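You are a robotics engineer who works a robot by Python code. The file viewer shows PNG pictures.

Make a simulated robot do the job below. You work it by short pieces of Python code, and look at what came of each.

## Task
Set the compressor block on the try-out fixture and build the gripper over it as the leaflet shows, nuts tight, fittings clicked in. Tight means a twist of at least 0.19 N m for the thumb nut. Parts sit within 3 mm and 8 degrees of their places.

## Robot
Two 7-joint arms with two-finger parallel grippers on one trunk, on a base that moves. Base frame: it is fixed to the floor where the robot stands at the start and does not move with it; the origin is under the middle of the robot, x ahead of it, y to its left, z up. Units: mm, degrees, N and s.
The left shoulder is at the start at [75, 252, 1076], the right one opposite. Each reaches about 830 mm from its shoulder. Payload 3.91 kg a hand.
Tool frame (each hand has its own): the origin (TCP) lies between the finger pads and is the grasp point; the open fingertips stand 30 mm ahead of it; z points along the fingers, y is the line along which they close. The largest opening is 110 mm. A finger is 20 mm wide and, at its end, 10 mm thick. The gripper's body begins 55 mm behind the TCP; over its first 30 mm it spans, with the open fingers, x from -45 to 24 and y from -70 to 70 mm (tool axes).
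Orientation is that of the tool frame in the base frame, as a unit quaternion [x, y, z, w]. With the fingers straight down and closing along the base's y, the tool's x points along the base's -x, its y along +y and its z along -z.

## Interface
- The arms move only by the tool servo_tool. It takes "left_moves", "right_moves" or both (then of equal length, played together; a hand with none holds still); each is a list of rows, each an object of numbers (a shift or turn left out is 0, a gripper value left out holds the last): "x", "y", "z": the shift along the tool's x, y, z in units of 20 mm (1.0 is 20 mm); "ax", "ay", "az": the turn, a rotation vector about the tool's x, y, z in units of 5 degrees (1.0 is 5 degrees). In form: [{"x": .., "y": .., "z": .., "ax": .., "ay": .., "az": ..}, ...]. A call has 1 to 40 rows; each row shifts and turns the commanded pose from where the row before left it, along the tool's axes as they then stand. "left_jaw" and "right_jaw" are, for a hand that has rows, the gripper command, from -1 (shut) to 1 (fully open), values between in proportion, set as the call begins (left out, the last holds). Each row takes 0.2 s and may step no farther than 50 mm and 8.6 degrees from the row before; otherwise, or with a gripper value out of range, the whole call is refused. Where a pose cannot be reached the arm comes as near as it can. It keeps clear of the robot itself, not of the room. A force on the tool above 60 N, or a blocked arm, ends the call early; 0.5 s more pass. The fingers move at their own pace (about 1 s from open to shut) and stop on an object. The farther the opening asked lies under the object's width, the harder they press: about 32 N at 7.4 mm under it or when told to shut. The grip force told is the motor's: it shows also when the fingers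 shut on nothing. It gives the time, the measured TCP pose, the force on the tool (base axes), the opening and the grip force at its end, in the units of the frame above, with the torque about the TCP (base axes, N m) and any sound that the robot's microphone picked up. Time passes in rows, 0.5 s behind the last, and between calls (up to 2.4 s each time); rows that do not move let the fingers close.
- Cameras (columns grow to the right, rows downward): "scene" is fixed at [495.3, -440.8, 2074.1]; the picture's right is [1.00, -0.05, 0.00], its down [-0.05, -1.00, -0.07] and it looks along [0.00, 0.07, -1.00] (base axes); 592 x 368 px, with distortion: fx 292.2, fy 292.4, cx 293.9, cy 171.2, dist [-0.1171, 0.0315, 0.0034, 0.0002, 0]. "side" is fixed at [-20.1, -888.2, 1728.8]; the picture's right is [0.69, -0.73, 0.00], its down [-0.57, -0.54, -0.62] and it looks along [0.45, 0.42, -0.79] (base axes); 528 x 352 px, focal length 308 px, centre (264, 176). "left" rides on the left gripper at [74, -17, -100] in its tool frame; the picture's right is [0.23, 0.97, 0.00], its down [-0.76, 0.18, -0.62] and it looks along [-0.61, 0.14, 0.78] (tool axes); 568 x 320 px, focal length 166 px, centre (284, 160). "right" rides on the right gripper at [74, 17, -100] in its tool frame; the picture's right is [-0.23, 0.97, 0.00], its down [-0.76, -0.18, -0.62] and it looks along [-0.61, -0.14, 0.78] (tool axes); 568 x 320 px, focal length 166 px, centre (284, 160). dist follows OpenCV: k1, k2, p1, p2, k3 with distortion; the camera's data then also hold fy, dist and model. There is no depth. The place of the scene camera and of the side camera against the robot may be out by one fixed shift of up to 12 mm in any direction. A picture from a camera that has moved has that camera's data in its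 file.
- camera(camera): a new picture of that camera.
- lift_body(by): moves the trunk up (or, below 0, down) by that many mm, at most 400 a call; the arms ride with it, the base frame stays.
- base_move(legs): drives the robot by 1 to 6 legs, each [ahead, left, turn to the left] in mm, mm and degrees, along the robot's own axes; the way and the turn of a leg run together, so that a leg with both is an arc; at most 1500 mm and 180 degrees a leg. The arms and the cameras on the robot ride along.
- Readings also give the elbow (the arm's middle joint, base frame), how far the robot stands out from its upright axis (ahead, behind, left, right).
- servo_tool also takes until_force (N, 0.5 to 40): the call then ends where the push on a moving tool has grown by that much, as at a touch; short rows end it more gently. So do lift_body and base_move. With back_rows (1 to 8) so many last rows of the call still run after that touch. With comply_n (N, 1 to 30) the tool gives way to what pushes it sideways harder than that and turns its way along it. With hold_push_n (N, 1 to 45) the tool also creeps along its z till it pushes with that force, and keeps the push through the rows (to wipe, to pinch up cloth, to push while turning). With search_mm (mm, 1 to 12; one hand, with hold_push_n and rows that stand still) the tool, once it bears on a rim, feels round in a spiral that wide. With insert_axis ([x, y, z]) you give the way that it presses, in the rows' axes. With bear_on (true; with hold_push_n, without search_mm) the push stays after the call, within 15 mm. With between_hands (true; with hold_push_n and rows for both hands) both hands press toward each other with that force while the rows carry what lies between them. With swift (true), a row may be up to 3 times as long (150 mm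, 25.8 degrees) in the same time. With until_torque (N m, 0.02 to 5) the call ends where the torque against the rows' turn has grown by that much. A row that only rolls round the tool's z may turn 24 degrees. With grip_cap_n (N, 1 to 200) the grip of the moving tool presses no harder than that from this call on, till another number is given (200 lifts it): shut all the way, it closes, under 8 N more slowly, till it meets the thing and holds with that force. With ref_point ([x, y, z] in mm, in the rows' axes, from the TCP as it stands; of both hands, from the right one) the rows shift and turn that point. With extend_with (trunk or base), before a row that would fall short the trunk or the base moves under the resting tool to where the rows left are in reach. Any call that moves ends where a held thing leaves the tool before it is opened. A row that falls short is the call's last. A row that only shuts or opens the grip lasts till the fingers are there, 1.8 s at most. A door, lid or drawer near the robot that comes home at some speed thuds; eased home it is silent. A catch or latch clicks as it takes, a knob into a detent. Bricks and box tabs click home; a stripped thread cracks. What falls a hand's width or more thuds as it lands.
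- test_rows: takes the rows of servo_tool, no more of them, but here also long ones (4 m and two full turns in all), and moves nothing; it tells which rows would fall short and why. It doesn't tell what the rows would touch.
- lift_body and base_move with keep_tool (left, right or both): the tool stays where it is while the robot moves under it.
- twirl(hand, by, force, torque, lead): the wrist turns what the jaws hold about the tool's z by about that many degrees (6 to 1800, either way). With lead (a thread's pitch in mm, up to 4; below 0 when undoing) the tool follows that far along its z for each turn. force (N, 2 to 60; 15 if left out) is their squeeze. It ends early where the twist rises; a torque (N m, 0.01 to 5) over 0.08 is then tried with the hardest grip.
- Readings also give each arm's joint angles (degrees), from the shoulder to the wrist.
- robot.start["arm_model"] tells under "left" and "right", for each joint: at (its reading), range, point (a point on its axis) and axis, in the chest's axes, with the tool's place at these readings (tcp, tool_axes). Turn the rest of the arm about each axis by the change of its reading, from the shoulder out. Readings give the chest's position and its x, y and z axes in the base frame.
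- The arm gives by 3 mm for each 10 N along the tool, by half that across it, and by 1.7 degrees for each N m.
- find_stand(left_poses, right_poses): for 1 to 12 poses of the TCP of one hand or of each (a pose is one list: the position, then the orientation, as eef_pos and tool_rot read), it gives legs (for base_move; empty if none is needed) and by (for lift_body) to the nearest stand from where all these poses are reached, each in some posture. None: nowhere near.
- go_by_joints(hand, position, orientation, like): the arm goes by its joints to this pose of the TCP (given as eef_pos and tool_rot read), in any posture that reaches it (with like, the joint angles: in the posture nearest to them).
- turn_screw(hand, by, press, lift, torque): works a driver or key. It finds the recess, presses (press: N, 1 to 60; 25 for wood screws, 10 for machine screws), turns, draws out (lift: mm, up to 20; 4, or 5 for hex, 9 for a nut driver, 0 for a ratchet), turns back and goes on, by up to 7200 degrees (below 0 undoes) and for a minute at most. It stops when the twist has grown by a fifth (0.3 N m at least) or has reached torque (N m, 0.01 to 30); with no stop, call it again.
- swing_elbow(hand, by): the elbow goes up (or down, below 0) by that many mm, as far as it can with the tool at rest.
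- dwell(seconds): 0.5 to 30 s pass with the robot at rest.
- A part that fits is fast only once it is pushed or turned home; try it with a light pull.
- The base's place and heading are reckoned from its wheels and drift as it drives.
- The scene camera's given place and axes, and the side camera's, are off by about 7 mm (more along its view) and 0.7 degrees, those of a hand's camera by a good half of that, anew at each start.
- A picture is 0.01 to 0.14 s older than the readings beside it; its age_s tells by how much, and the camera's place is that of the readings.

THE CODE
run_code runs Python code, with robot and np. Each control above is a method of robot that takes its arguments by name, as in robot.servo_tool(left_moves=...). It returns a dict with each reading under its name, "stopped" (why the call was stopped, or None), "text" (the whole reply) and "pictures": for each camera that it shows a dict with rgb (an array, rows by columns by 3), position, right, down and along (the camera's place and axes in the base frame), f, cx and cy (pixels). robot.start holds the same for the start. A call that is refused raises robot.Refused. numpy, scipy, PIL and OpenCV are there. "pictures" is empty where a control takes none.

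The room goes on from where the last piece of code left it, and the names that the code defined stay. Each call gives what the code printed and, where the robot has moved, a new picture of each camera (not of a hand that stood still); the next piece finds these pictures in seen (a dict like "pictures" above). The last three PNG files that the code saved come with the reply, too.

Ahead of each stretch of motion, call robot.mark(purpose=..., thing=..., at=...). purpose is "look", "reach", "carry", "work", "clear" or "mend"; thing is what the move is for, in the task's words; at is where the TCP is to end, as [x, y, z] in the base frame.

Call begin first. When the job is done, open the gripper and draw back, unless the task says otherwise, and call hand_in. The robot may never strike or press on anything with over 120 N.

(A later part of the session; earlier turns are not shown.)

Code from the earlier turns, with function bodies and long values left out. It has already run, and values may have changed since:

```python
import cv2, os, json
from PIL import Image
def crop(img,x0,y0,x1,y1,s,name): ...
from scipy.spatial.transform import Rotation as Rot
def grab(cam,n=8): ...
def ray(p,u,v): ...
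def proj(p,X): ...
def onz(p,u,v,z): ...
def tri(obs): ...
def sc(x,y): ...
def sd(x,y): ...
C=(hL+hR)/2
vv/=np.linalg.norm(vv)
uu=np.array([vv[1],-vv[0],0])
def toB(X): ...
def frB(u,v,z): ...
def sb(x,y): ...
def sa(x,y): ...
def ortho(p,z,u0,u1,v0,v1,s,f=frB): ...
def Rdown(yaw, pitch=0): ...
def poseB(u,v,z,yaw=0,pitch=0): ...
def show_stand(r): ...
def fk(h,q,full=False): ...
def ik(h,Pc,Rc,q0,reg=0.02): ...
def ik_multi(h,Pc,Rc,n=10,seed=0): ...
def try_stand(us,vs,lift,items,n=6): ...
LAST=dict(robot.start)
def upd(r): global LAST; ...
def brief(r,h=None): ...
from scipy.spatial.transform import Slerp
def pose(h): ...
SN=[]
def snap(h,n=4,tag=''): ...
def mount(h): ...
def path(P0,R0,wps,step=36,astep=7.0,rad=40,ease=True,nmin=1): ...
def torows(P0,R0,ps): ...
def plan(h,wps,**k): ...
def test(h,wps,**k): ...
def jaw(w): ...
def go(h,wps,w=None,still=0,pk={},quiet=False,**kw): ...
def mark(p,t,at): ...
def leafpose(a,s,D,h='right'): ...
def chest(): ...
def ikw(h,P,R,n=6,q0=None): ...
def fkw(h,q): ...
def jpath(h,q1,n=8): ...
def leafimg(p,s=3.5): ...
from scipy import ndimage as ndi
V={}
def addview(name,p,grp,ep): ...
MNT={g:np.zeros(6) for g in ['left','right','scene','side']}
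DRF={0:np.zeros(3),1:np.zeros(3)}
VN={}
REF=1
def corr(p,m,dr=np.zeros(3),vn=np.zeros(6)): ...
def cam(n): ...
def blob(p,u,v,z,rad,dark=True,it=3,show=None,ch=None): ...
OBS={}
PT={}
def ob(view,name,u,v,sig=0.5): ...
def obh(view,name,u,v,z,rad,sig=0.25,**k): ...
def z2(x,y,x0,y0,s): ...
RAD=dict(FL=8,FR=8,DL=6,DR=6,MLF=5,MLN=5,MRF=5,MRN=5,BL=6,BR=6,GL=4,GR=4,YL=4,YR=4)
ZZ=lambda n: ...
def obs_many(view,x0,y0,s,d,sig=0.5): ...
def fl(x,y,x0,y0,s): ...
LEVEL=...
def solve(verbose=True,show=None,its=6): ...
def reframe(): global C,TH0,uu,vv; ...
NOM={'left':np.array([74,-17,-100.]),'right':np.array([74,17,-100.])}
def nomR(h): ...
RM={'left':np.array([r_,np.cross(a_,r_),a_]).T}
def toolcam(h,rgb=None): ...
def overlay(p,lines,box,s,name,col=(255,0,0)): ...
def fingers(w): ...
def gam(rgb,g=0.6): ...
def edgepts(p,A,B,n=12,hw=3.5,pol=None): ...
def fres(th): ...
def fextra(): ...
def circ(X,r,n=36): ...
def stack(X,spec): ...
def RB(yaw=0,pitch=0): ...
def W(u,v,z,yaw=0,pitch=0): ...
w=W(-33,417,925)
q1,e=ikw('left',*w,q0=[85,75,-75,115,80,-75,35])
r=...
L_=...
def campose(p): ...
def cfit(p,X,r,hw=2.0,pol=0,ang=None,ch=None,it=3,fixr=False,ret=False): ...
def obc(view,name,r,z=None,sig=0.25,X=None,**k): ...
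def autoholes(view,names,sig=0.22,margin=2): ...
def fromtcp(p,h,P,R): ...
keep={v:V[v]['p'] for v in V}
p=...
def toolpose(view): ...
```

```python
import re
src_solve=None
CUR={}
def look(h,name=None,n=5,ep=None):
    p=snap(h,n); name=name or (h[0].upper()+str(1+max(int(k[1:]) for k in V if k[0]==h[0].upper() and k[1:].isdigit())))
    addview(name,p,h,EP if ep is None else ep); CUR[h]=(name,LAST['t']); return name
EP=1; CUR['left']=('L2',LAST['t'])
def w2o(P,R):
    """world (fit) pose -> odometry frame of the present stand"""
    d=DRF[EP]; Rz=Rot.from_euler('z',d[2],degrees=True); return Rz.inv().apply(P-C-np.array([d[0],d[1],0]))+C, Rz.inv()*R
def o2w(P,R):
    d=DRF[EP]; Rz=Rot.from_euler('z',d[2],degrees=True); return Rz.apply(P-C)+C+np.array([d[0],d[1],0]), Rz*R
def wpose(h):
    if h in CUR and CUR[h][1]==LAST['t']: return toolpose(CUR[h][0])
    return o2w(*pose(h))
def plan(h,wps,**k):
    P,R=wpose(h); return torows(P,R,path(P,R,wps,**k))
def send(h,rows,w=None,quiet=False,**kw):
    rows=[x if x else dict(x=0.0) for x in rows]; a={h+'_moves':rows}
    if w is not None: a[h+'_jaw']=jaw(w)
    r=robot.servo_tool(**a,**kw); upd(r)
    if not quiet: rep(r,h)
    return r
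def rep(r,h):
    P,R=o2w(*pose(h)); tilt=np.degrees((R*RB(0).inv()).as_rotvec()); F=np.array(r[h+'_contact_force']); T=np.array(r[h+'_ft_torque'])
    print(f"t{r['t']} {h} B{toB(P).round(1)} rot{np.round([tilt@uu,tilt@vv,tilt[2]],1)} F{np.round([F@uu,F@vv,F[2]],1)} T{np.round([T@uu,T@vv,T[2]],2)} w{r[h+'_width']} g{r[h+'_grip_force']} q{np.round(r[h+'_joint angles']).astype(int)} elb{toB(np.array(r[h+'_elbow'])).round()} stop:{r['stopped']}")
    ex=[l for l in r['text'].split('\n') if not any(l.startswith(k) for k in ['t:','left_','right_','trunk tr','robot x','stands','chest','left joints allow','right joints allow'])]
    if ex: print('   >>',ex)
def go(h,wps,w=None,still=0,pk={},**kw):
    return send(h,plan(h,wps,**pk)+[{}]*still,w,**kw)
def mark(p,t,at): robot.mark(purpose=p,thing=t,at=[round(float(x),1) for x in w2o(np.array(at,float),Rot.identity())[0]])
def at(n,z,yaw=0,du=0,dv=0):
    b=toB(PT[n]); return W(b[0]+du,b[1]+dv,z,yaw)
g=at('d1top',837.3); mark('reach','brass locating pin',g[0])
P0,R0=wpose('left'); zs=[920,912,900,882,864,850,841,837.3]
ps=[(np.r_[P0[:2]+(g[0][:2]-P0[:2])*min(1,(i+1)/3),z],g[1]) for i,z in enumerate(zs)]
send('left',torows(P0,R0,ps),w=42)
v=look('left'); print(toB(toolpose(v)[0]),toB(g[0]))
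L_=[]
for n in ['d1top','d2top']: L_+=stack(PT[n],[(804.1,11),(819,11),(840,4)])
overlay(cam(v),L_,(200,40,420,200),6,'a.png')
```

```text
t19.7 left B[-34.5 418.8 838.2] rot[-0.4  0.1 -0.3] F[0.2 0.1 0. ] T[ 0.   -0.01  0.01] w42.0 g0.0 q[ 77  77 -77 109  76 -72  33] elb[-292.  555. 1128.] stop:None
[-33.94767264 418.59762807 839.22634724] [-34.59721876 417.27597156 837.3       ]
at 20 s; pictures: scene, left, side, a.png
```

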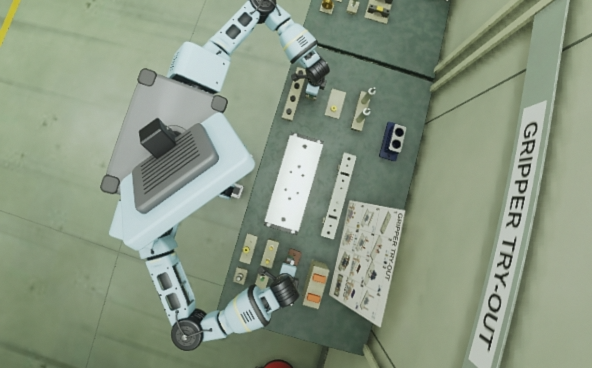

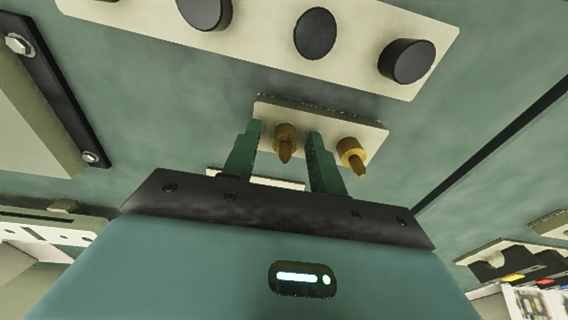

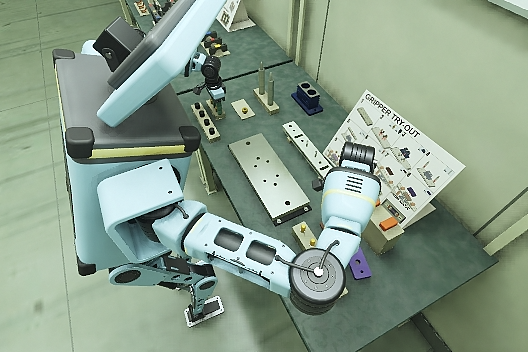

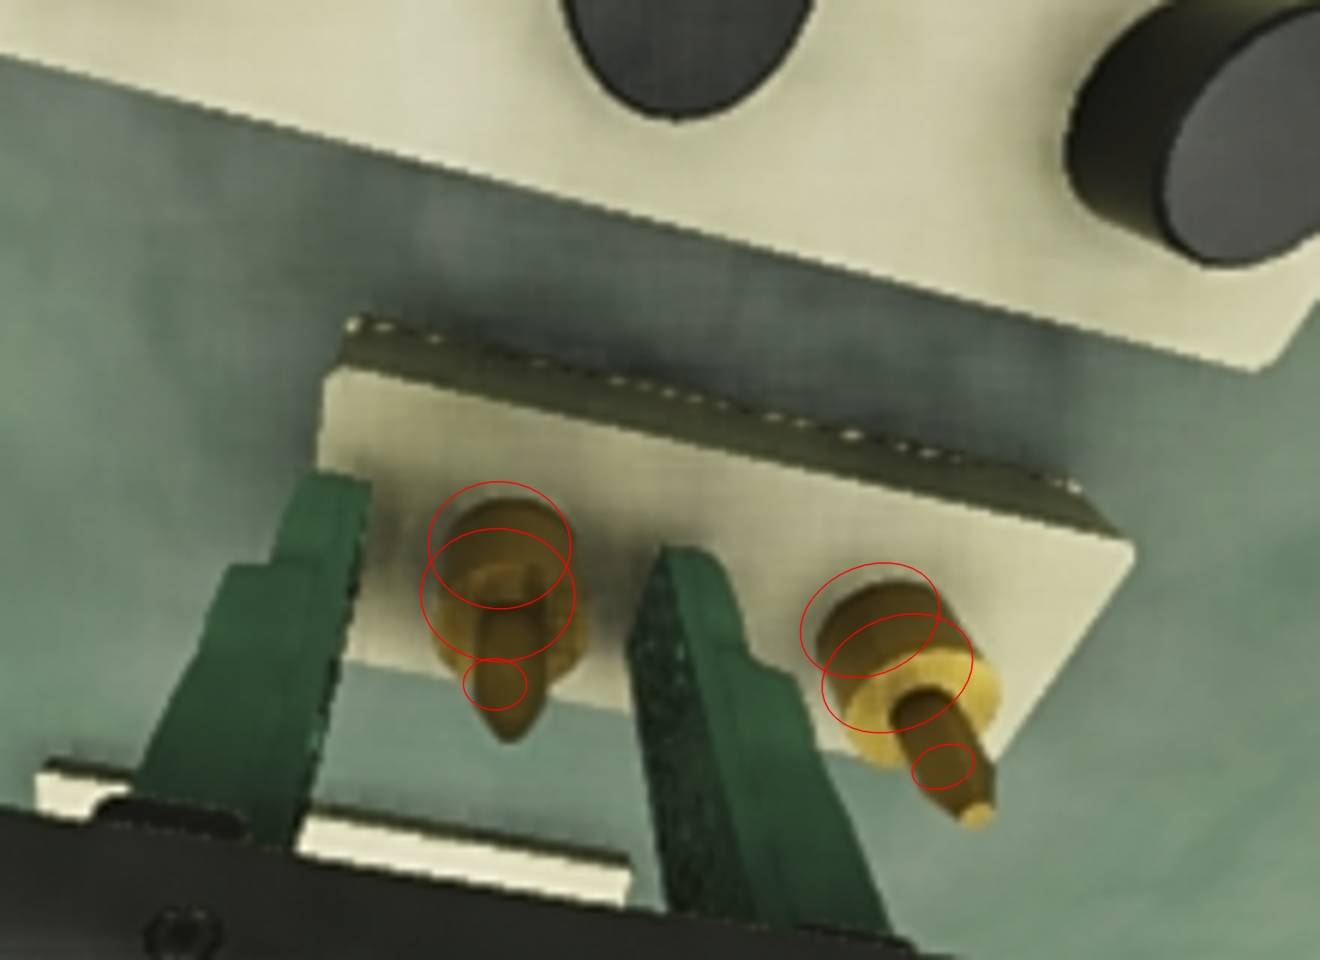

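```python
import inspect, types
VNS=np.array([.7,.7,.7,.08,.08,.08])
def solve(verbose=True,show=None,its=5,cams=True):
    names=sorted({n for (_,n) in OBS}); ix={n:i for i,n in enumerate(names)}
    for n in names:
        if n not in PT:
            o=[(cam(v),*OBS[(v,m)][:2]) for (v,m) in OBS if m==n]
            PT[n]=tri(o)[0] if len(o)>1 else onz(*o[0],830)
    gs=list(MNT); eps=[e for e in DRF if e!=REF]; vs=[v for v in V if V[v]['grp'] in('left','right') and any(k[0]==v for k in OBS)]
    byv={v:[(ix[n],)+OBS[(w,n)] for (w,n) in OBS if w==v] for v in V}; byv={v:np.array(a) for v,a in byv.items() if a}
    og={g:6*i for i,g in enumerate(gs)}; o=6*len(gs); oe={e:o+3*i for i,e in enumerate(eps)}; o+=3*len(eps); ov={v:o+6*i for i,v in enumerate(vs)}; op=o+6*len(vs)
    x=np.concatenate([MNT[g] for g in gs]+[DRF[e] for e in eps]+[VN.get(v,np.zeros(6)) for v in vs]+[PT[n] for n in names]).astype(float); N=len(x)
    def unpack(x):
        for g in gs: MNT[g]=x[og[g]:og[g]+6]
        for e in eps: DRF[e]=x[oe[e]:oe[e]+3]
        for v in vs: VN[v]=x[ov[v]:ov[v]+6]
        X=x[op:].reshape(-1,3)
        for k,n in enumerate(names): PT[n]=X[k]
        return X
    sig=np.concatenate([[2.5,2.5,3,.3,.3,.3] if g in('left','right') else [12,12,14,.6,.6,.6] for g in gs]+[[10,10,1.]]*len(eps)+[VNS]*len(vs)+[[1e4,1e4,300]]*len(names)); mu=np.zeros(N); mu[op+2::3]=840
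    X=unpack(x); rows=[]
    for L_ in LEVEL:
        id_=[op+3*ix[n]+2 for n in L_ if n in ix]
        if len(id_)>1:
            for j in id_:
                r_=np.zeros(N); r_[id_]=-1/len(id_); r_[j]+=1; rows.append(r_/0.15)
    for a,b,dz,sg in PLUMB:   # b stands plumb over a
        if a in ix and b in ix:
            for k in range(2): r_=np.zeros(N); r_[op+3*ix[a]+k]=1/sg; r_[op+3*ix[b]+k]=-1/sg; rows.append(r_)
    JL=np.array(rows); e0=fextra(); Jf=np.zeros((len(e0),N))
    for j in range(12): x[j]+=1e-3; Jf[:,j]=(fextra()-e0)/1e-3; x[j]-=1e-3
    for it in range(its):
        H=np.diag(1/sig**2)+JL.T@JL+Jf.T@Jf; e0=fextra(); gr=(x-mu)/sig**2+JL.T@(JL@x)+Jf.T@e0; cost=(((x-mu)/sig)**2).sum()+((JL@x)**2).sum()+e0@e0; m=op+len(JL)+len(e0)
        for v,a in byv.items():
            id_=a[:,0].astype(int); c=cam(v); p0=proj(c,X[id_]); e=(p0-a[:,1:3])/a[:,3:4]; J=np.zeros((len(a),2,N))
            cols=list(range(og[V[v]['grp']],og[V[v]['grp']]+6))
            if v in ov:
                cols+=list(range(ov[v],ov[v]+6))
                if V[v]['ep'] in oe: cols+=list(range(oe[V[v]['ep']],oe[V[v]['ep']]+3))
            for j in cols:
                x[j]+=1e-4; J[:,:,j]=(proj(cam(v),X[id_])-p0)/1e-4; x[j]-=1e-4
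            for k in range(3):
                d=(proj(c,X[id_]+np.eye(3)[k]*1e-3)-p0)/1e-3
                for i in range(len(a)): J[i,:,op+3*id_[i]+k]=d[i]
            w=np.ones(len(a)) if it<2 else 1/np.sqrt(np.sqrt(1+(e**2).sum(1)/4))
            J=(J/a[:,3][:,None,None]*w[:,None,None]).reshape(-1,N); e=(e*w[:,None]).ravel(); nz=np.flatnonzero(np.abs(J).sum(0)); Jz=J[:,nz]; H[np.ix_(nz,nz)]+=Jz.T@Jz; gr[nz]+=Jz.T@e; cost+=e@e; m+=len(e)
        x-=np.linalg.solve(H,gr)
    sd_=np.sqrt(np.diag(np.linalg.inv(H))); X=unpack(x.copy())
    if verbose:
        if cams:
            for g in gs[:2]: print(g,MNT[g].round(2),'+-',sd_[og[g]:og[g]+6].round(2))
        print('drift',{e:DRF[e].round(2) for e in eps},'chi2',round(cost,1),'dof',m-N, 'last view',vs[-1],VN[vs[-1]].round(2))
        for (v,n),(a,b,sg) in OBS.items():
            e=proj(cam(v),PT[n])[0]-[a,b]
            if np.linalg.norm(e)>3.5*sg: print('  bad',v,n,e.round(2))
        sp=sd_[op:].reshape(-1,3)
        for k,n in enumerate(names):
            if show is None or n in show: print(n,toB(PT[n]).round(1),sp[k].round(1))
PLUMB=[]
obs_many('L3',200,40,6,dict(d1top=(510,731),d2top=(977,814),hdNR=(326,368),hdNL=(1140,544),hmFL=(1264,375),hnNR=(33,769),hnNL=(635,868)))
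for n in ['m2','m3','m4']: obc('L3',n,12,hw=2.5)
solve(show=['FL','DL','DR','d1top','d2top','m1','m2','m3','m4','hdFL','hmFL']); print({v:VN[v].round(2) for v in VN if v[0]=='L'})
print(toB(toolpose('L3')[0]))
L_=[]
for n in ['d1top','d2top']: L_+=stack(PT[n],[(PT['hdFL'][2],11),(PT['hdFL'][2]+20,11),(840,4.5)])
overlay(cam('L3'),L_,(200,40,420,200),6,'a.png')
```

```text
L3 m2 shift [1.44 0.73] r 11.4 e 0.09
L3 m3 shift [1.17 2.11] r 12.14 e 0.06
L3 m4 shift [1.23 3.14] r 12.2 e 0.12
left [ 0.62  1.69 -1.43  0.04 -0.25 -0.04] +- [0.28 0.5  0.84 0.14 0.09 0.06]
right [-1.04  2.07  2.52 -0.05  0.21  0.32] +- [0.29 0.48 0.81 0.14 0.1  0.06]
drift {0: array([-2.18,  9.8 ,  0.81])} chi2 128.9 dof 281 last view L3 [-0.86 -0.85 -1.2  -0.    0.02 -0.03]
  bad L1 GR [-0.61  0.65]
DL [  0.9  72.5 807.5] [0.8 0.6 1.1]
DR [  0.9 -71.5 807.6] [0.8 0.6 1.1]
FL [  1.1 165.4 807.6] [0.7 0.6 1.1]
d1top [-34.4 418.1 846.7] [0.8 0.6 1.2]
d2top [-34.7 479.5 846.7] [0.9 0.7 1.2]
hdFL [ -9.7 511.8 804.4] [1.2 1.  1.4]
hmFL [-84.8 511.8 803.8] [0.8 0.8 1.3]
m1 [-107.6  293.4  824.4] [1.1 1.2 1.1]
m2 [-108.3  355.8  824.4] [0.7 0.5 1.1]
m3 [-109.   418.4  824.4] [0.7 0.5 1.1]
m4 [-109.   480.6  824.4] [0.7 0.6 1.1]
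{'L0': array([-0.14, -0.15,  0.18, -0.02,  0.03, -0.  ]), 'L1': array([-0.08,  0.55,  0.45, -0.01, -0.01, -0.01]), 'L2': array([ 0.51,  0.19,  0.13,  0.02, -0.01,  0.01]), 'L3': array([-0.86, -0.85, -1.2 , -0.  ,  0.02, -0.03])}
[-34.50912009 417.46516173 837.99627927]
at 20 s; pictures: a.png
```

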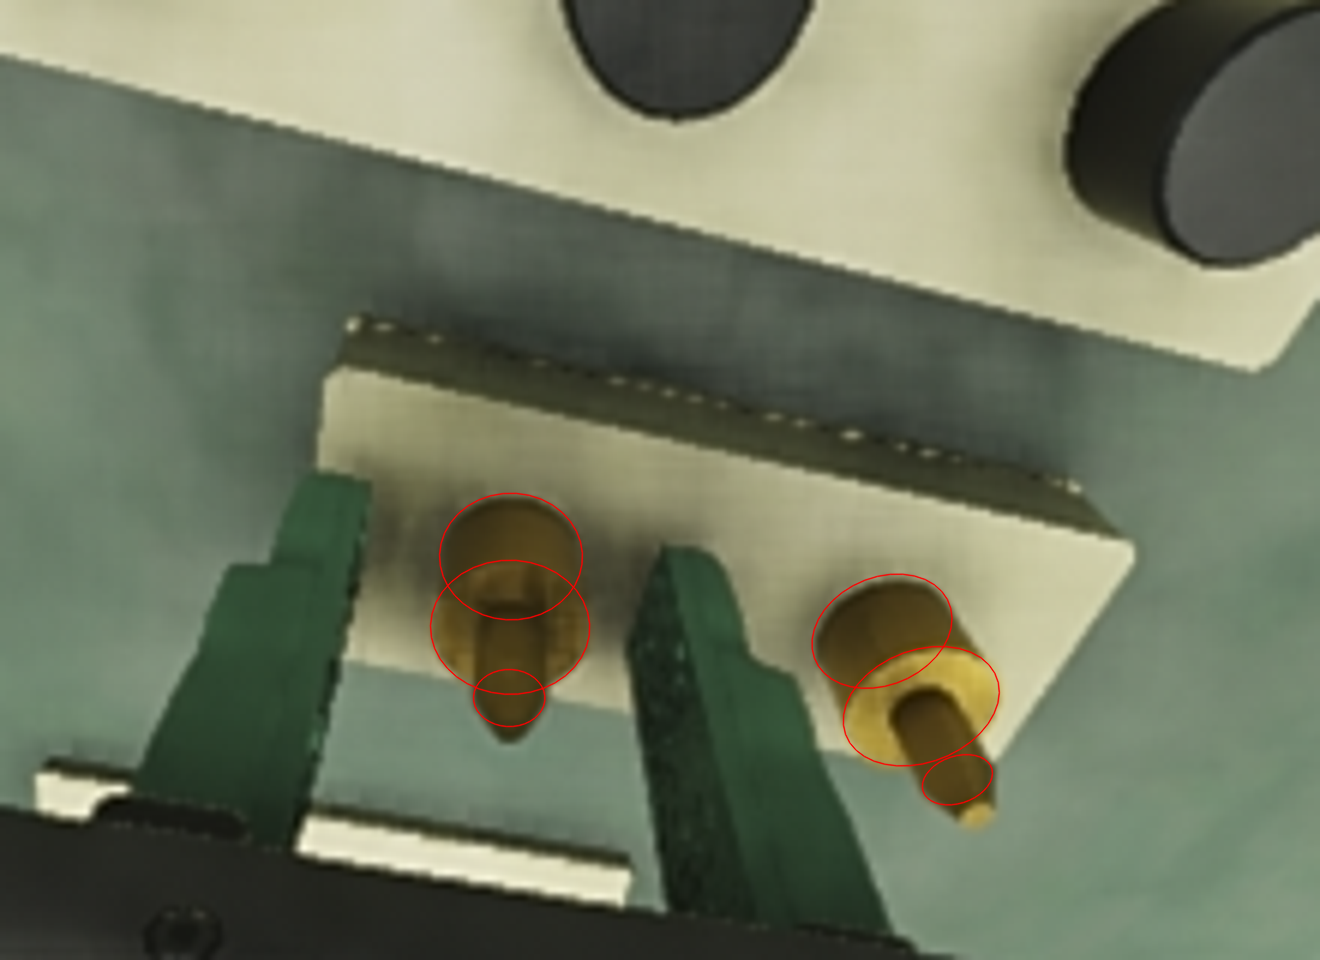

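```python
def shut(h,**kw): return send(h,[{}],w=0,**kw)
r=shut('left')
assert 17<r['left_width']<24
b=toB(toolpose('L3')[0]); hv=at('DR',876)
wps=[W(b[0],b[1],900),W(0,-40,900),hv]
mark('carry','brass locating pin',at('DR',841)[0])
go('left',wps,pk=dict(rad=30))
v=look('left'); autoholes(v,['FL','FR','DL','DR','MLF','MLN','MRF','MRN'])
overlay(cam(v),[circ(PT[n],RAD[n]) for n in ['DR','MRF','MRN']],(220,50,380,180),8,'a.png')
```

```text
t20.2 left B[-34.4 419.1 838.1] rot[-0.4  0.1 -0.3] F[0.  0.5 0.3] T[-0.01 -0.01  0.  ] w20.9 g31.7 q[ 77  77 -77 109  76 -72  33] elb[-292.  555. 1128.] stop:None
t24.1 left B[  2.2 -73.  872.5] rot[-0.   0.1  0.1] F[-0.5  0.3 -0.7] T[ 0.01 -0.01  0.  ] w20.9 g32.0 q[ 88   3 -82  86  66 -95  80] elb[ -76.  226. 1046.] stop:None
L4 FL r 9.71 dpx [ 0.62 -0.14]
L4 FR r 9.84 dpx [0.24 0.03]
L4 DL r 6.71 dpx [0.37 0.39]
L4 DR r 8.26 dpx [-0.32  2.34]
L4 MLF r 5.78 dpx [0.46 0.02]
L4 MLN r 5.67 dpx [0.64 0.01]
L4 MRF r 7.45 dpx [ 2.06 -0.76]
L4 MRN r 6.63 dpx [ 0.74 -1.54]
at 24 s; pictures: scene, left, side, a.png
```

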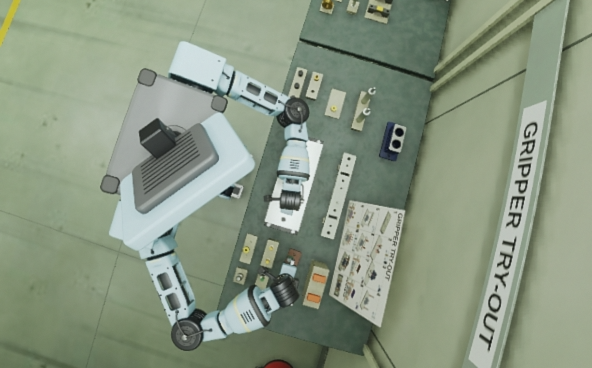

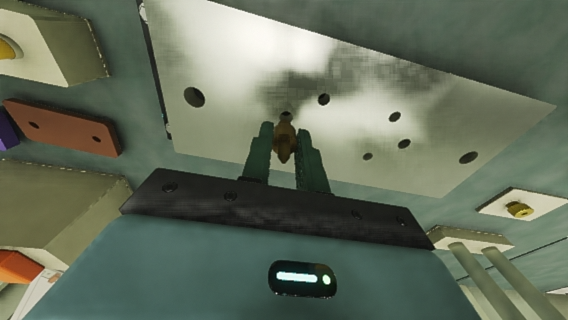

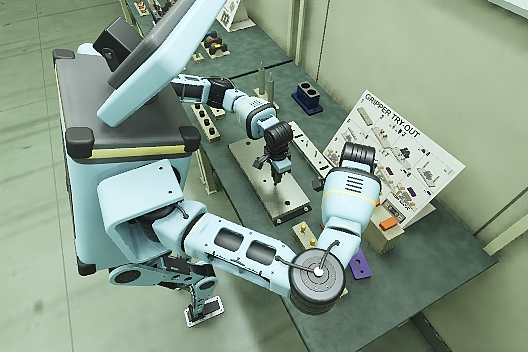

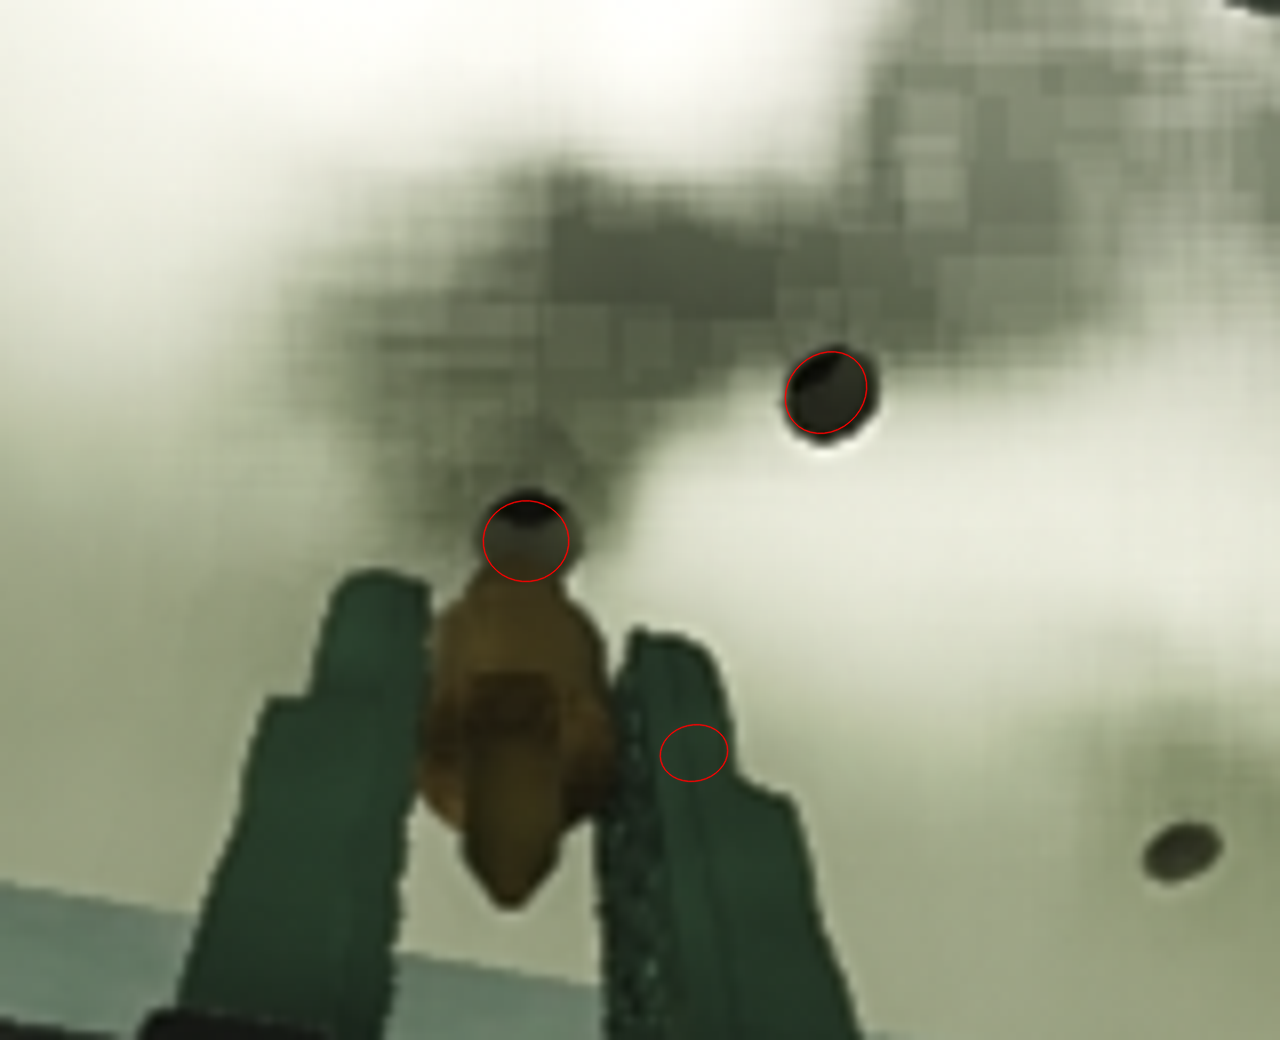

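```python
RAD.update(FL=9.3,FR=9.3,DL=6.5,DR=6.5,MLF=5.6,MLN=5.6,MRF=5.6,MRN=5.6)
def fingermask(view,w=None):
    h=V[view]['grp']; t=toolcam(h); w=LAST[h+'_width'] if w is None else w; m=np.zeros((320,568),np.uint8)
    for s in(-1,1):
        for (y1,z1,a) in [(11,31,11),(18,10,12),(26,-30,13)]:
            X=[(x,s*(w/2+y),z) for x in(-a,a) for y in(-1,y1) for z in(-55,z1)]
            cv2.fillConvexPoly(m,cv2.convexHull(proj(t,X).round().astype(np.int32)),1)
    body=np.array([(105,185),(140,158),(160,165),(408,205),(440,250),(490,319),(30,319),(115,213)])
    if h=='right': body=np.c_[567-body[:,0],body[:,1]-2]
    cv2.fillPoly(m,[body.astype(np.int32)],1); return m
def autoholes(view,names,sig=0.22,hw=2.2,tol=0.9,quiet=False):
    p=cam(view); m=fingermask(view); out=[]
    for n in names:
        OBS.pop((view,n),None)
        if (PT[n]-p['position'])@p['along']<20: continue
        ring=proj(p,circ(PT[n],RAD[n]*1.3))
        if ring.min()<0 or ring[:,0].max()>567 or ring[:,1].max()>319: continue
        if m[ring[:,1].round().astype(int),ring[:,0].round().astype(int)].any(): continue
        X,r_,e=cfit(p,PT[n],RAD[n],hw=hw,pol=1); ok=abs(r_-RAD[n])<tol and e<0.35 and np.linalg.norm(X-PT[n])<4.5
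        if ok: ob(view,n,*proj(p,X)[0],sig)
        out.append(f"{n}{'' if ok else '(x)'} d{(toB(X)-toB(PT[n]))[:2].round(1)} r{r_:.1f} e{e:.2f}")
    if not quiet: print(view,'; '.join(out))
FIX=['FL','FR','DL','DR','MLF','MLN','MRF','MRN']
autoholes('L4',FIX)
solve(show=FIX); P_,R_=toolpose('L4'); print(toB(P_),np.degrees((R_*RB().inv()).as_rotvec()))
print('hole in tool frame',R_.inv().apply(PT['DR']-P_))
t=toolcam('left',V['L4']['p']['rgb'])
def tcirc(x,y,z,r): return circ([x,y,z],r)
overlay(t,[tcirc(0,0,33.3,11),tcirc(0,0,13.3,11),tcirc(0,0,49,5.5),tcirc(0,0,-2,4.5),[(0,0,-9)]],(255,100,320,175),14,'a.png')
```

```text
L4 FL d[-0.2  0.8] r9.8 e0.11; FR d[-0.   0.2] r9.9 e0.05; DL d[0.2 0.7] r6.7 e0.09; DR d[0.2 0.5] r7.1 e0.15; MLF d[0.1 0.7] r5.7 e0.07; MLN d[-0.1  0.7] r5.7 e0.08; MRN d[0.2 0.8] r5.9 e0.07
left [ 0.61  1.63 -1.44  0.02 -0.25 -0.04] +- [0.24 0.49 0.83 0.13 0.08 0.06]
right [-1.06  2.08  2.49 -0.05  0.22  0.33] +- [0.28 0.47 0.81 0.13 0.09 0.06]
drift {0: array([-2.16,  9.88,  0.82])} chi2 130.3 dof 295 last view L4 [-0.07 -0.27 -0.16 -0.   -0.   -0.01]
  bad L1 GR [-0.64  0.65]
DL [  1.   72.6 807.7] [0.7 0.5 1. ]
DR [  1.  -71.3 807.7] [0.7 0.5 1. ]
FL [  1.  165.6 807.7] [0.7 0.5 1. ]
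FR [   0.9 -164.3  807.7] [0.7 0.5 1. ]
MLF [ 27.9  40.5 807.7] [0.7 0.5 1. ]
MLN [-26.1  40.7 807.6] [0.7 0.5 1. ]
MRF [ 27.7 -39.3 807.7] [0.7 0.5 1. ]
MRN [-26.4 -39.4 807.7] [0.7 0.5 1. ]
[  2.49851532 -73.07995597 872.16015462] [0.17176188 0.12256221 0.06491026]
hole in tool frame [ 1.29042968  1.59719693 64.48586796]
at 24 s; pictures: a.png
```

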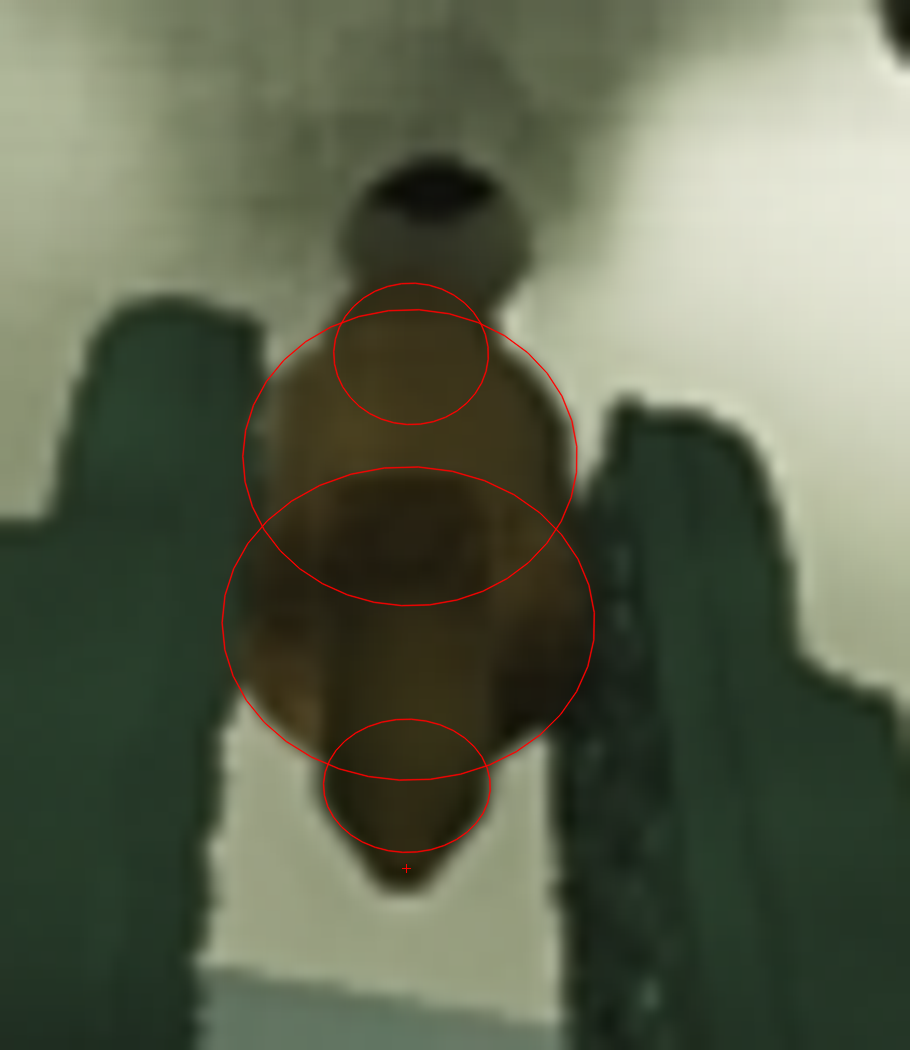

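```python
def lower(h,Pt,Rt,zend,F=8,off=(0,0),first=4,step=5,**kw):
    """centre the held thing (at off in tool x,y) over Pt while starting down, then go straight down to zend"""
    P0,R0=wpose(h); Q=np.array(Pt,float)-Rt.apply([off[0],off[1],0]); z=P0[2]-first
    ps=[(np.r_[(P0[:2]+Q[:2])/2,P0[2]-first/2],Slerp([0,1],Rot.concatenate([R0,Rt]))(0.5)),(np.r_[Q[:2],z],Rt)]
    n=int(np.ceil((z-zend)/step))
    ps+=[(np.r_[Q[:2],zz],Rt) for zz in np.linspace(z,zend,n+1)[1:]]
    return send(h,torows(P0,R0,ps),until_force=F,**kw)
r=lower('left',PT['DR'],RB(),835,F=8,off=(-0.3,0))
v=look('left'); crop(V[v]['p']['rgb'],220,70,380,190,8,'a.png')
```

```text
t26.6 left B[-3.000e-01 -7.100e+01  8.429e+02] rot[ 0.1 -0.1  0.1] F[0.6 0.5 0.6] T[-0.08  0.05  0.  ] w20.9 g31.8 q[ 86   3 -84  85  64 -92  80] elb[ -79.  226. 1036.] stop:stopped in row 9 (left hand): the force on the tool changed by as much as was asked; the commanded pose now lies on the row's line, as far along as the tool got
   >> ["stopped in row 9 (left hand): the force on the tool changed by as much as was asked; the commanded pose now lies on the row's line, as far along as the tool got"]
at 27 s; pictures: scene, left, side, a.png
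```

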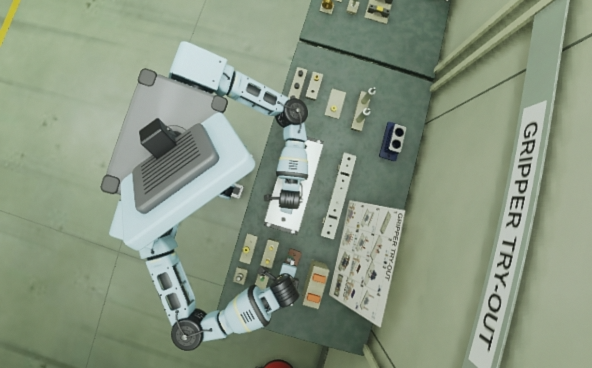

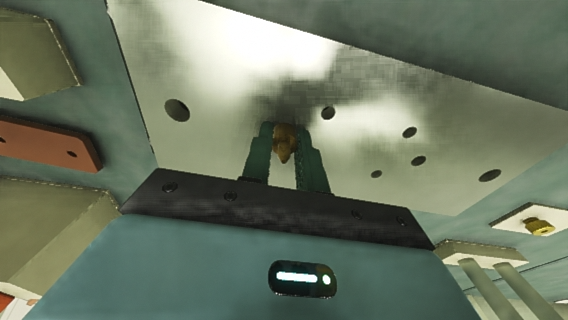

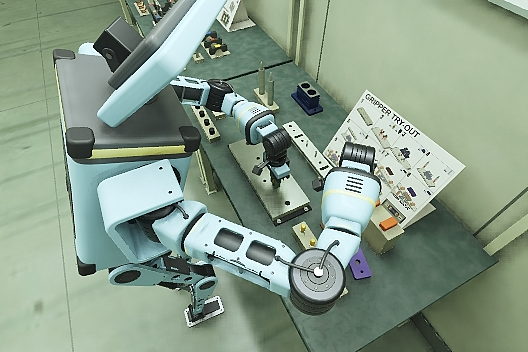

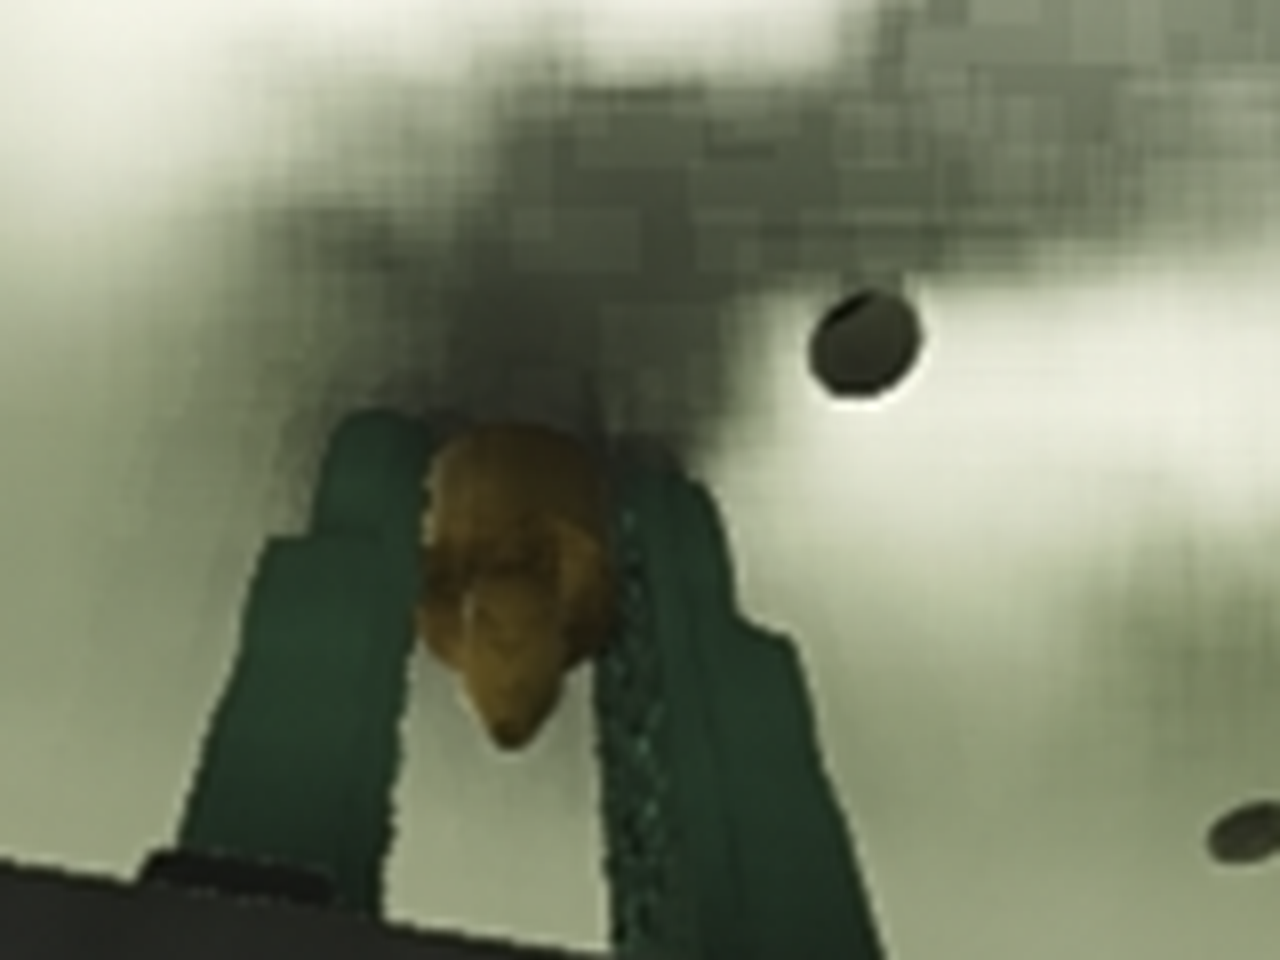

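```python
np.set_printoptions(suppress=True,linewidth=160)
autoholes(v,[n for n in FIX if n!='DR']); solve(show=[],cams=False); P_,R_=toolpose(v); print(toB(P_))
overlay(cam(v),stack(PT['DR'],[(807.7,10.7),(827.2,10.7),(843,4.5)]),(255,100,320,175),12,'a.png')
```

```text
L5 FL(x) d[1.9 5. ] r10.1 e0.11; FR d[ 2.3 -0.8] r10.1 e0.04; DL d[2.1 2.9] r7.0 e0.08; MLF d[2.5 2.4] r5.9 e0.08; MLN d[1.7 2.3] r5.9 e0.07; MRN d[1.9 0.8] r6.0 e0.05
drift {0: array([-1.95,  9.72,  0.84])} chi2 138.6 dof 305 last view L5 [-0.72  0.16 -1.32 -0.01  0.05 -0.03]
  bad L1 GR [-0.66  0.64]
[  0.93104429 -71.65727737 842.013977  ]
at 27 s; pictures: a.png
```

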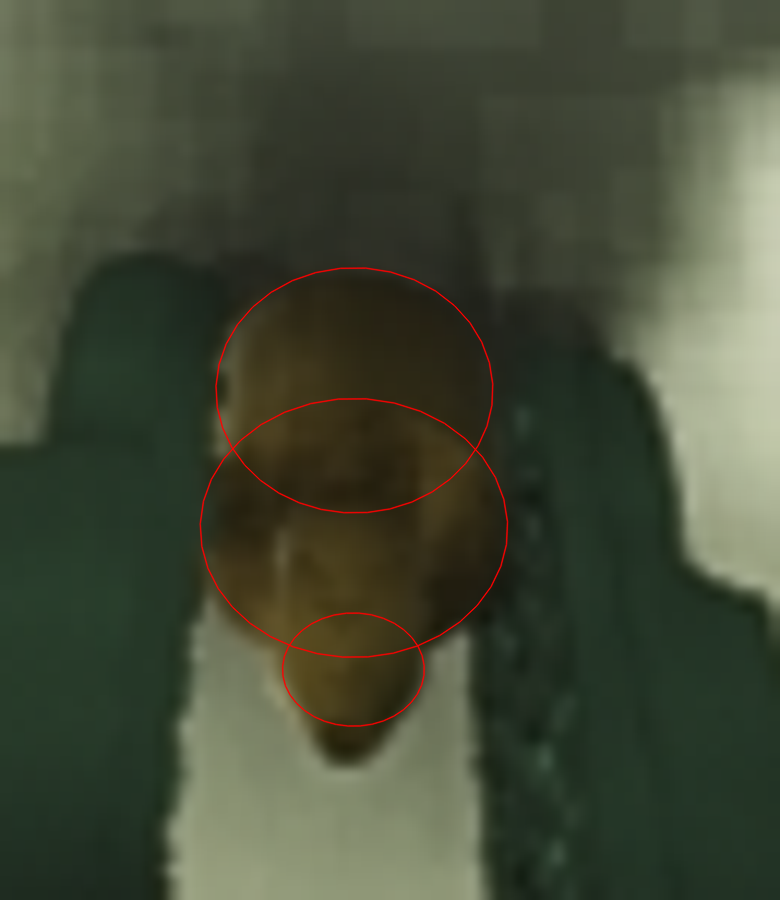

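```python
def rotB(a): return Rot.from_rotvec(np.radians(a[0]*uu+a[1]*vv+np.array([0,0,a[2]])))
CR={'left':rotB([0.25,-0.2,0.25])*RB(),'right':RB()}   # commanded orientation (world frame)
def wpose(h):
    P=toolpose(CUR[h][0])[0] if (h in CUR and CUR[h][1]==LAST['t']) else o2w(*pose(h))[0]
    return P,CR[h]
def track(h,rows,r):
    n=len(rows)
    if r['stopped']:
        m=re.search(r'row (\d+)',r['stopped']); n=int(m.group(1)) if m else n
    R=CR[h]
    for x in rows[:n]: R=R*Rot.from_rotvec(np.radians([5*x.get(k,0) for k in('ax','ay','az')]))
    Rm=o2w(*pose(h))[1]
    CR[h]=R if np.degrees((R*Rm.inv()).magnitude())<1.5 else Rm
def send(h,rows,w=None,quiet=False,**kw):
    rows=[x if x else dict(x=0.0) for x in rows]; a={h+'_moves':rows}
    if w is not None: a[h+'_jaw']=jaw(w)
    r=robot.servo_tool(**a,**kw); upd(r); track(h,rows,r)
    if not quiet: rep(r,h)
    return r
def rep(r,h):
    P,R=o2w(*pose(h)); tilt=np.degrees((R*RB(0).inv()).as_rotvec()); F=np.array(r[h+'_contact_force']); T=np.array(r[h+'_ft_torque'])
    print(f"t{r['t']} {h} B{toB(P).round(1)} rot{np.round([tilt@uu,tilt@vv,tilt[2]],1)} F{np.round([F@uu,F@vv,F[2]],1)} T{np.round([T@uu,T@vv,T[2]],2)} w{r[h+'_width']} g{r[h+'_grip_force']} q{np.round(r[h+'_joint angles']).astype(int)} elb{toB(np.array(r[h+'_elbow'])).round()} stop:{(r['stopped'] or '')[:90]}")
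    ex=[l for l in r['text'].split('\n') if not any(l.startswith(k) for k in ['t:','left_','right_','trunk tr','robot x','stands','chest','left joints allow','right joints allow','stopped in row'])]
    if ex: print('   >>',ex)
def hereB(h): return toB(wpose(h)[0])
b=hereB('left'); mark('clear','brass locating pin',frB(b[0],b[1],900))
send('left',[{}],w=40)
hv=at('d2top',866); mark('reach','second brass locating pin',at('d2top',838)[0]); d2=toB(hv[0])
go('left',[W(b[0],b[1],905),W(d2[0],d2[1]-15,905),hv],pk=dict(rad=30))
print('target',d2)
v=look('left')
for n in ['m3','m4']: obc(v,n,12,hw=3)
solve(show=['d2top'],cams=False); print(toB(toolpose(v)[0]))
overlay(cam(v),stack(PT['d2top'],[(804.6,10.7),(824.3,10.7),(840,4.5)]),(220,60,380,180),8,'a.png')
```

```text
t27.1 left B[  2.2 -69.9 841.7] rot[ 0.1 -0.1  0.2] F[ 0.7 -0.1  0. ] T[-0.02  0.03  0.01] w40.0 g0.0 q[ 86   3 -84  85  64 -92  80] elb[ -79.  226. 1036.] stop:
t31.5 left B[-36.9 480.1 863.6] rot[-0.2 -0.  -0.3] F[0.5 0.2 0. ] T[ 0.01  0.01 -0.02] w40.0 g0.0 q[ 73  82 -70 104  81 -74  22] elb[-321.  563. 1147.] stop:
target [-34.51317146 479.39779829 866.        ]
L6 m3 shift [0.91 0.75] r 11.4 e 0.1
L6 m4 shift [0.46 1.34] r 11.93 e 0.09
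drift {0: array([-1.86,  9.91,  0.83])} chi2 145.0 dof 309 last view L6 [-0.65 -0.48 -0.46 -0.01  0.02 -0.05]
  bad L1 GR [-0.66  0.64]
d2top [-34.3 479.7 847. ] [0.9 0.6 1.2]
[-36.50484463 479.54767971 864.23960842]
at 32 s; pictures: scene, left, side, a.png
```

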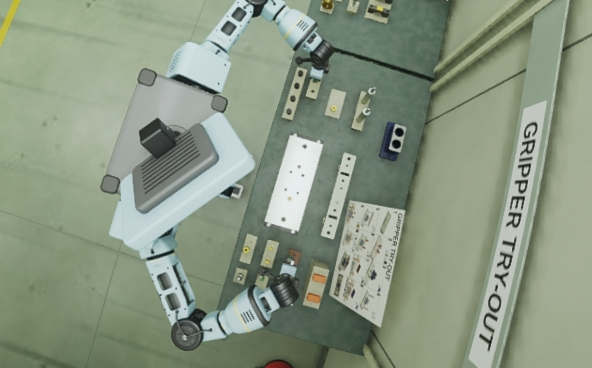

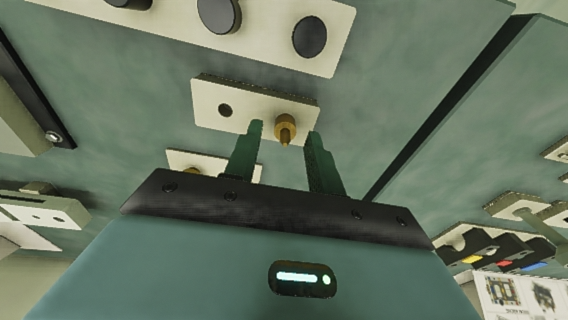

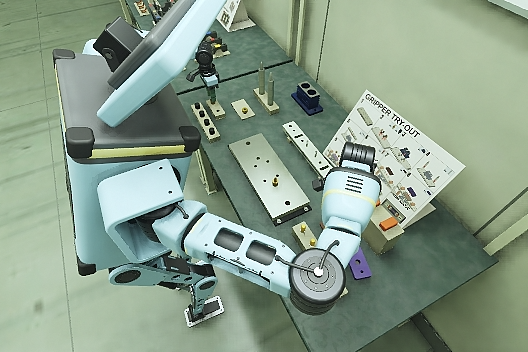

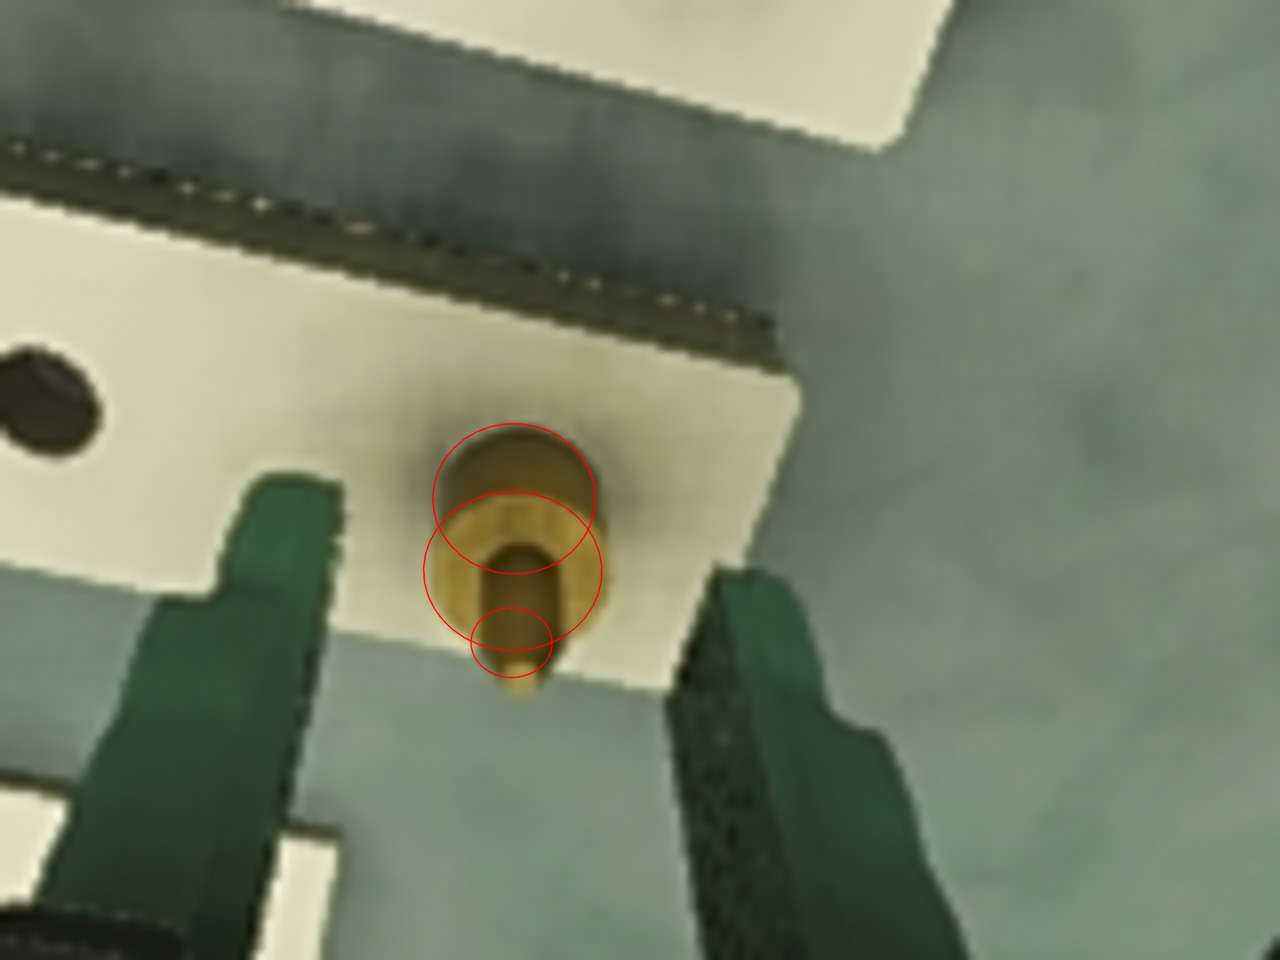

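```python
obs_many(v,220,60,8,dict(d2top=(521,677),hdNL=(803,383),hmFL=(889,156)),sig=0.35); solve(show=['d2top'],cams=False)
def descend(h,Pt,Rt,w=None,step=14):
    P0,R0=wpose(h); dz=P0[2]-Pt[2]; n=max(3,int(np.ceil(dz/step))+1); wt=np.ones(n); wt[0]=0.6; wt[-1]=0.45; s=np.cumsum(wt)/wt.sum(); sl=Slerp([0,1],Rot.concatenate([R0,Rt]))
    ps=[(np.r_[P0[:2]+(Pt[:2]-P0[:2])*min(1,(i+1)/2),P0[2]-dz*s[i]],sl(min(1,(i+1)/2))) for i in range(n)]
    return send(h,torows(P0,R0,ps),w)
descend('left',at('d2top',838)[0],CR['left'])
r=shut('left'); assert 18<r['left_width']<23
CUR.pop('left',None); b=toB(at('d2top',838)[0])
RL=CR['left']
def WL(u,v,z): return (frB(u,v,z),RL)
mark('carry','second brass locating pin',at('DL',841)[0]); t=toB(PT['DL'])
go('left',[WL(b[0],b[1],895),WL(t[0],t[1]+25,895),WL(t[0],t[1],874)],pk=dict(rad=25))
v=look('left'); autoholes(v,[n for n in FIX if n not in('DR',)]); solve(show=[],cams=False); P_,R_=toolpose(v); print(toB(P_),'hole in tool',R_.inv().apply(PT['DL']-P_))
a=overlay(toolcam('left',V[v]['p']['rgb']),[tcirc(0,0,33,10.7),tcirc(0,0,13.3,10.7),tcirc(0,0,49,5.5),tcirc(0,0,-2,4.5)],(255,100,320,175),10,None)
b_=overlay(toolcam('left',V['L4']['p']['rgb']),[tcirc(0,0,33,10.7),tcirc(0,0,13.3,10.7),tcirc(0,0,49,5.5),tcirc(0,0,-2,4.5)],(255,100,320,175),10,None)
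Image.fromarray(np.hstack([a,b_])).save('a.png')
```

```text
drift {0: array([-1.81,  9.95,  0.84])} chi2 148.3 dof 315 last view L6 [-0.69 -0.59 -0.41 -0.    0.02 -0.06]
  bad L1 GR [-0.66  0.64]
d2top [-34.  480.5 846.3] [0.8 0.5 1.1]
t32.5 left B[-33.7 481.  838.8] rot[ 0.  -0.1 -0.3] F[ 0.   0.  -0.5] T[ 0.03  0.02 -0.02] w40.0 g0.1 q[ 76  81 -76 101  80 -70  22] elb[-313.  559. 1138.] stop:
t33.0 left B[-33.7 481.  838.8] rot[ 0.  -0.1 -0.3] F[ 1.2 -0.2  0.5] T[0.01 0.   0.02] w20.9 g31.7 q[ 76  81 -76 101  80 -70  22] elb[-313.  559. 1138.] stop:
t36.4 left B[  1.4  71.5 876.1] rot[ 0.  -0.1 -0.3] F[0.5 0.3 0.1] T[-0.    0.06  0.  ] w20.8 g32.2 q[ 86  27 -79 106  67 -95  76] elb[-103.  364. 1050.] stop:
L7 FL d[ 0.4 -1.1] r9.7 e0.08; FR d[ 0.5 -0. ] r10.1 e0.04; DL d[ 0.5 -0.9] r7.0 e0.11; MLN d[ 0.5 -0.7] r5.8 e0.06; MRF d[ 0.6 -0.7] r5.9 e0.07; MRN d[ 0.8 -0.2] r5.9 e0.05
drift {0: array([-1.73,  9.9 ,  0.84])} chi2 152.3 dof 327 last view L7 [-0.35  0.64  0.4   0.02  0.01 -0.01]
  bad L1 GR [-0.64  0.63]
[  1.41062284  72.23502584 875.3417476 ] hole in tool [ 0.04912693  0.4798092  67.26490061]
at 36 s; pictures: scene, left, side, a.png
```

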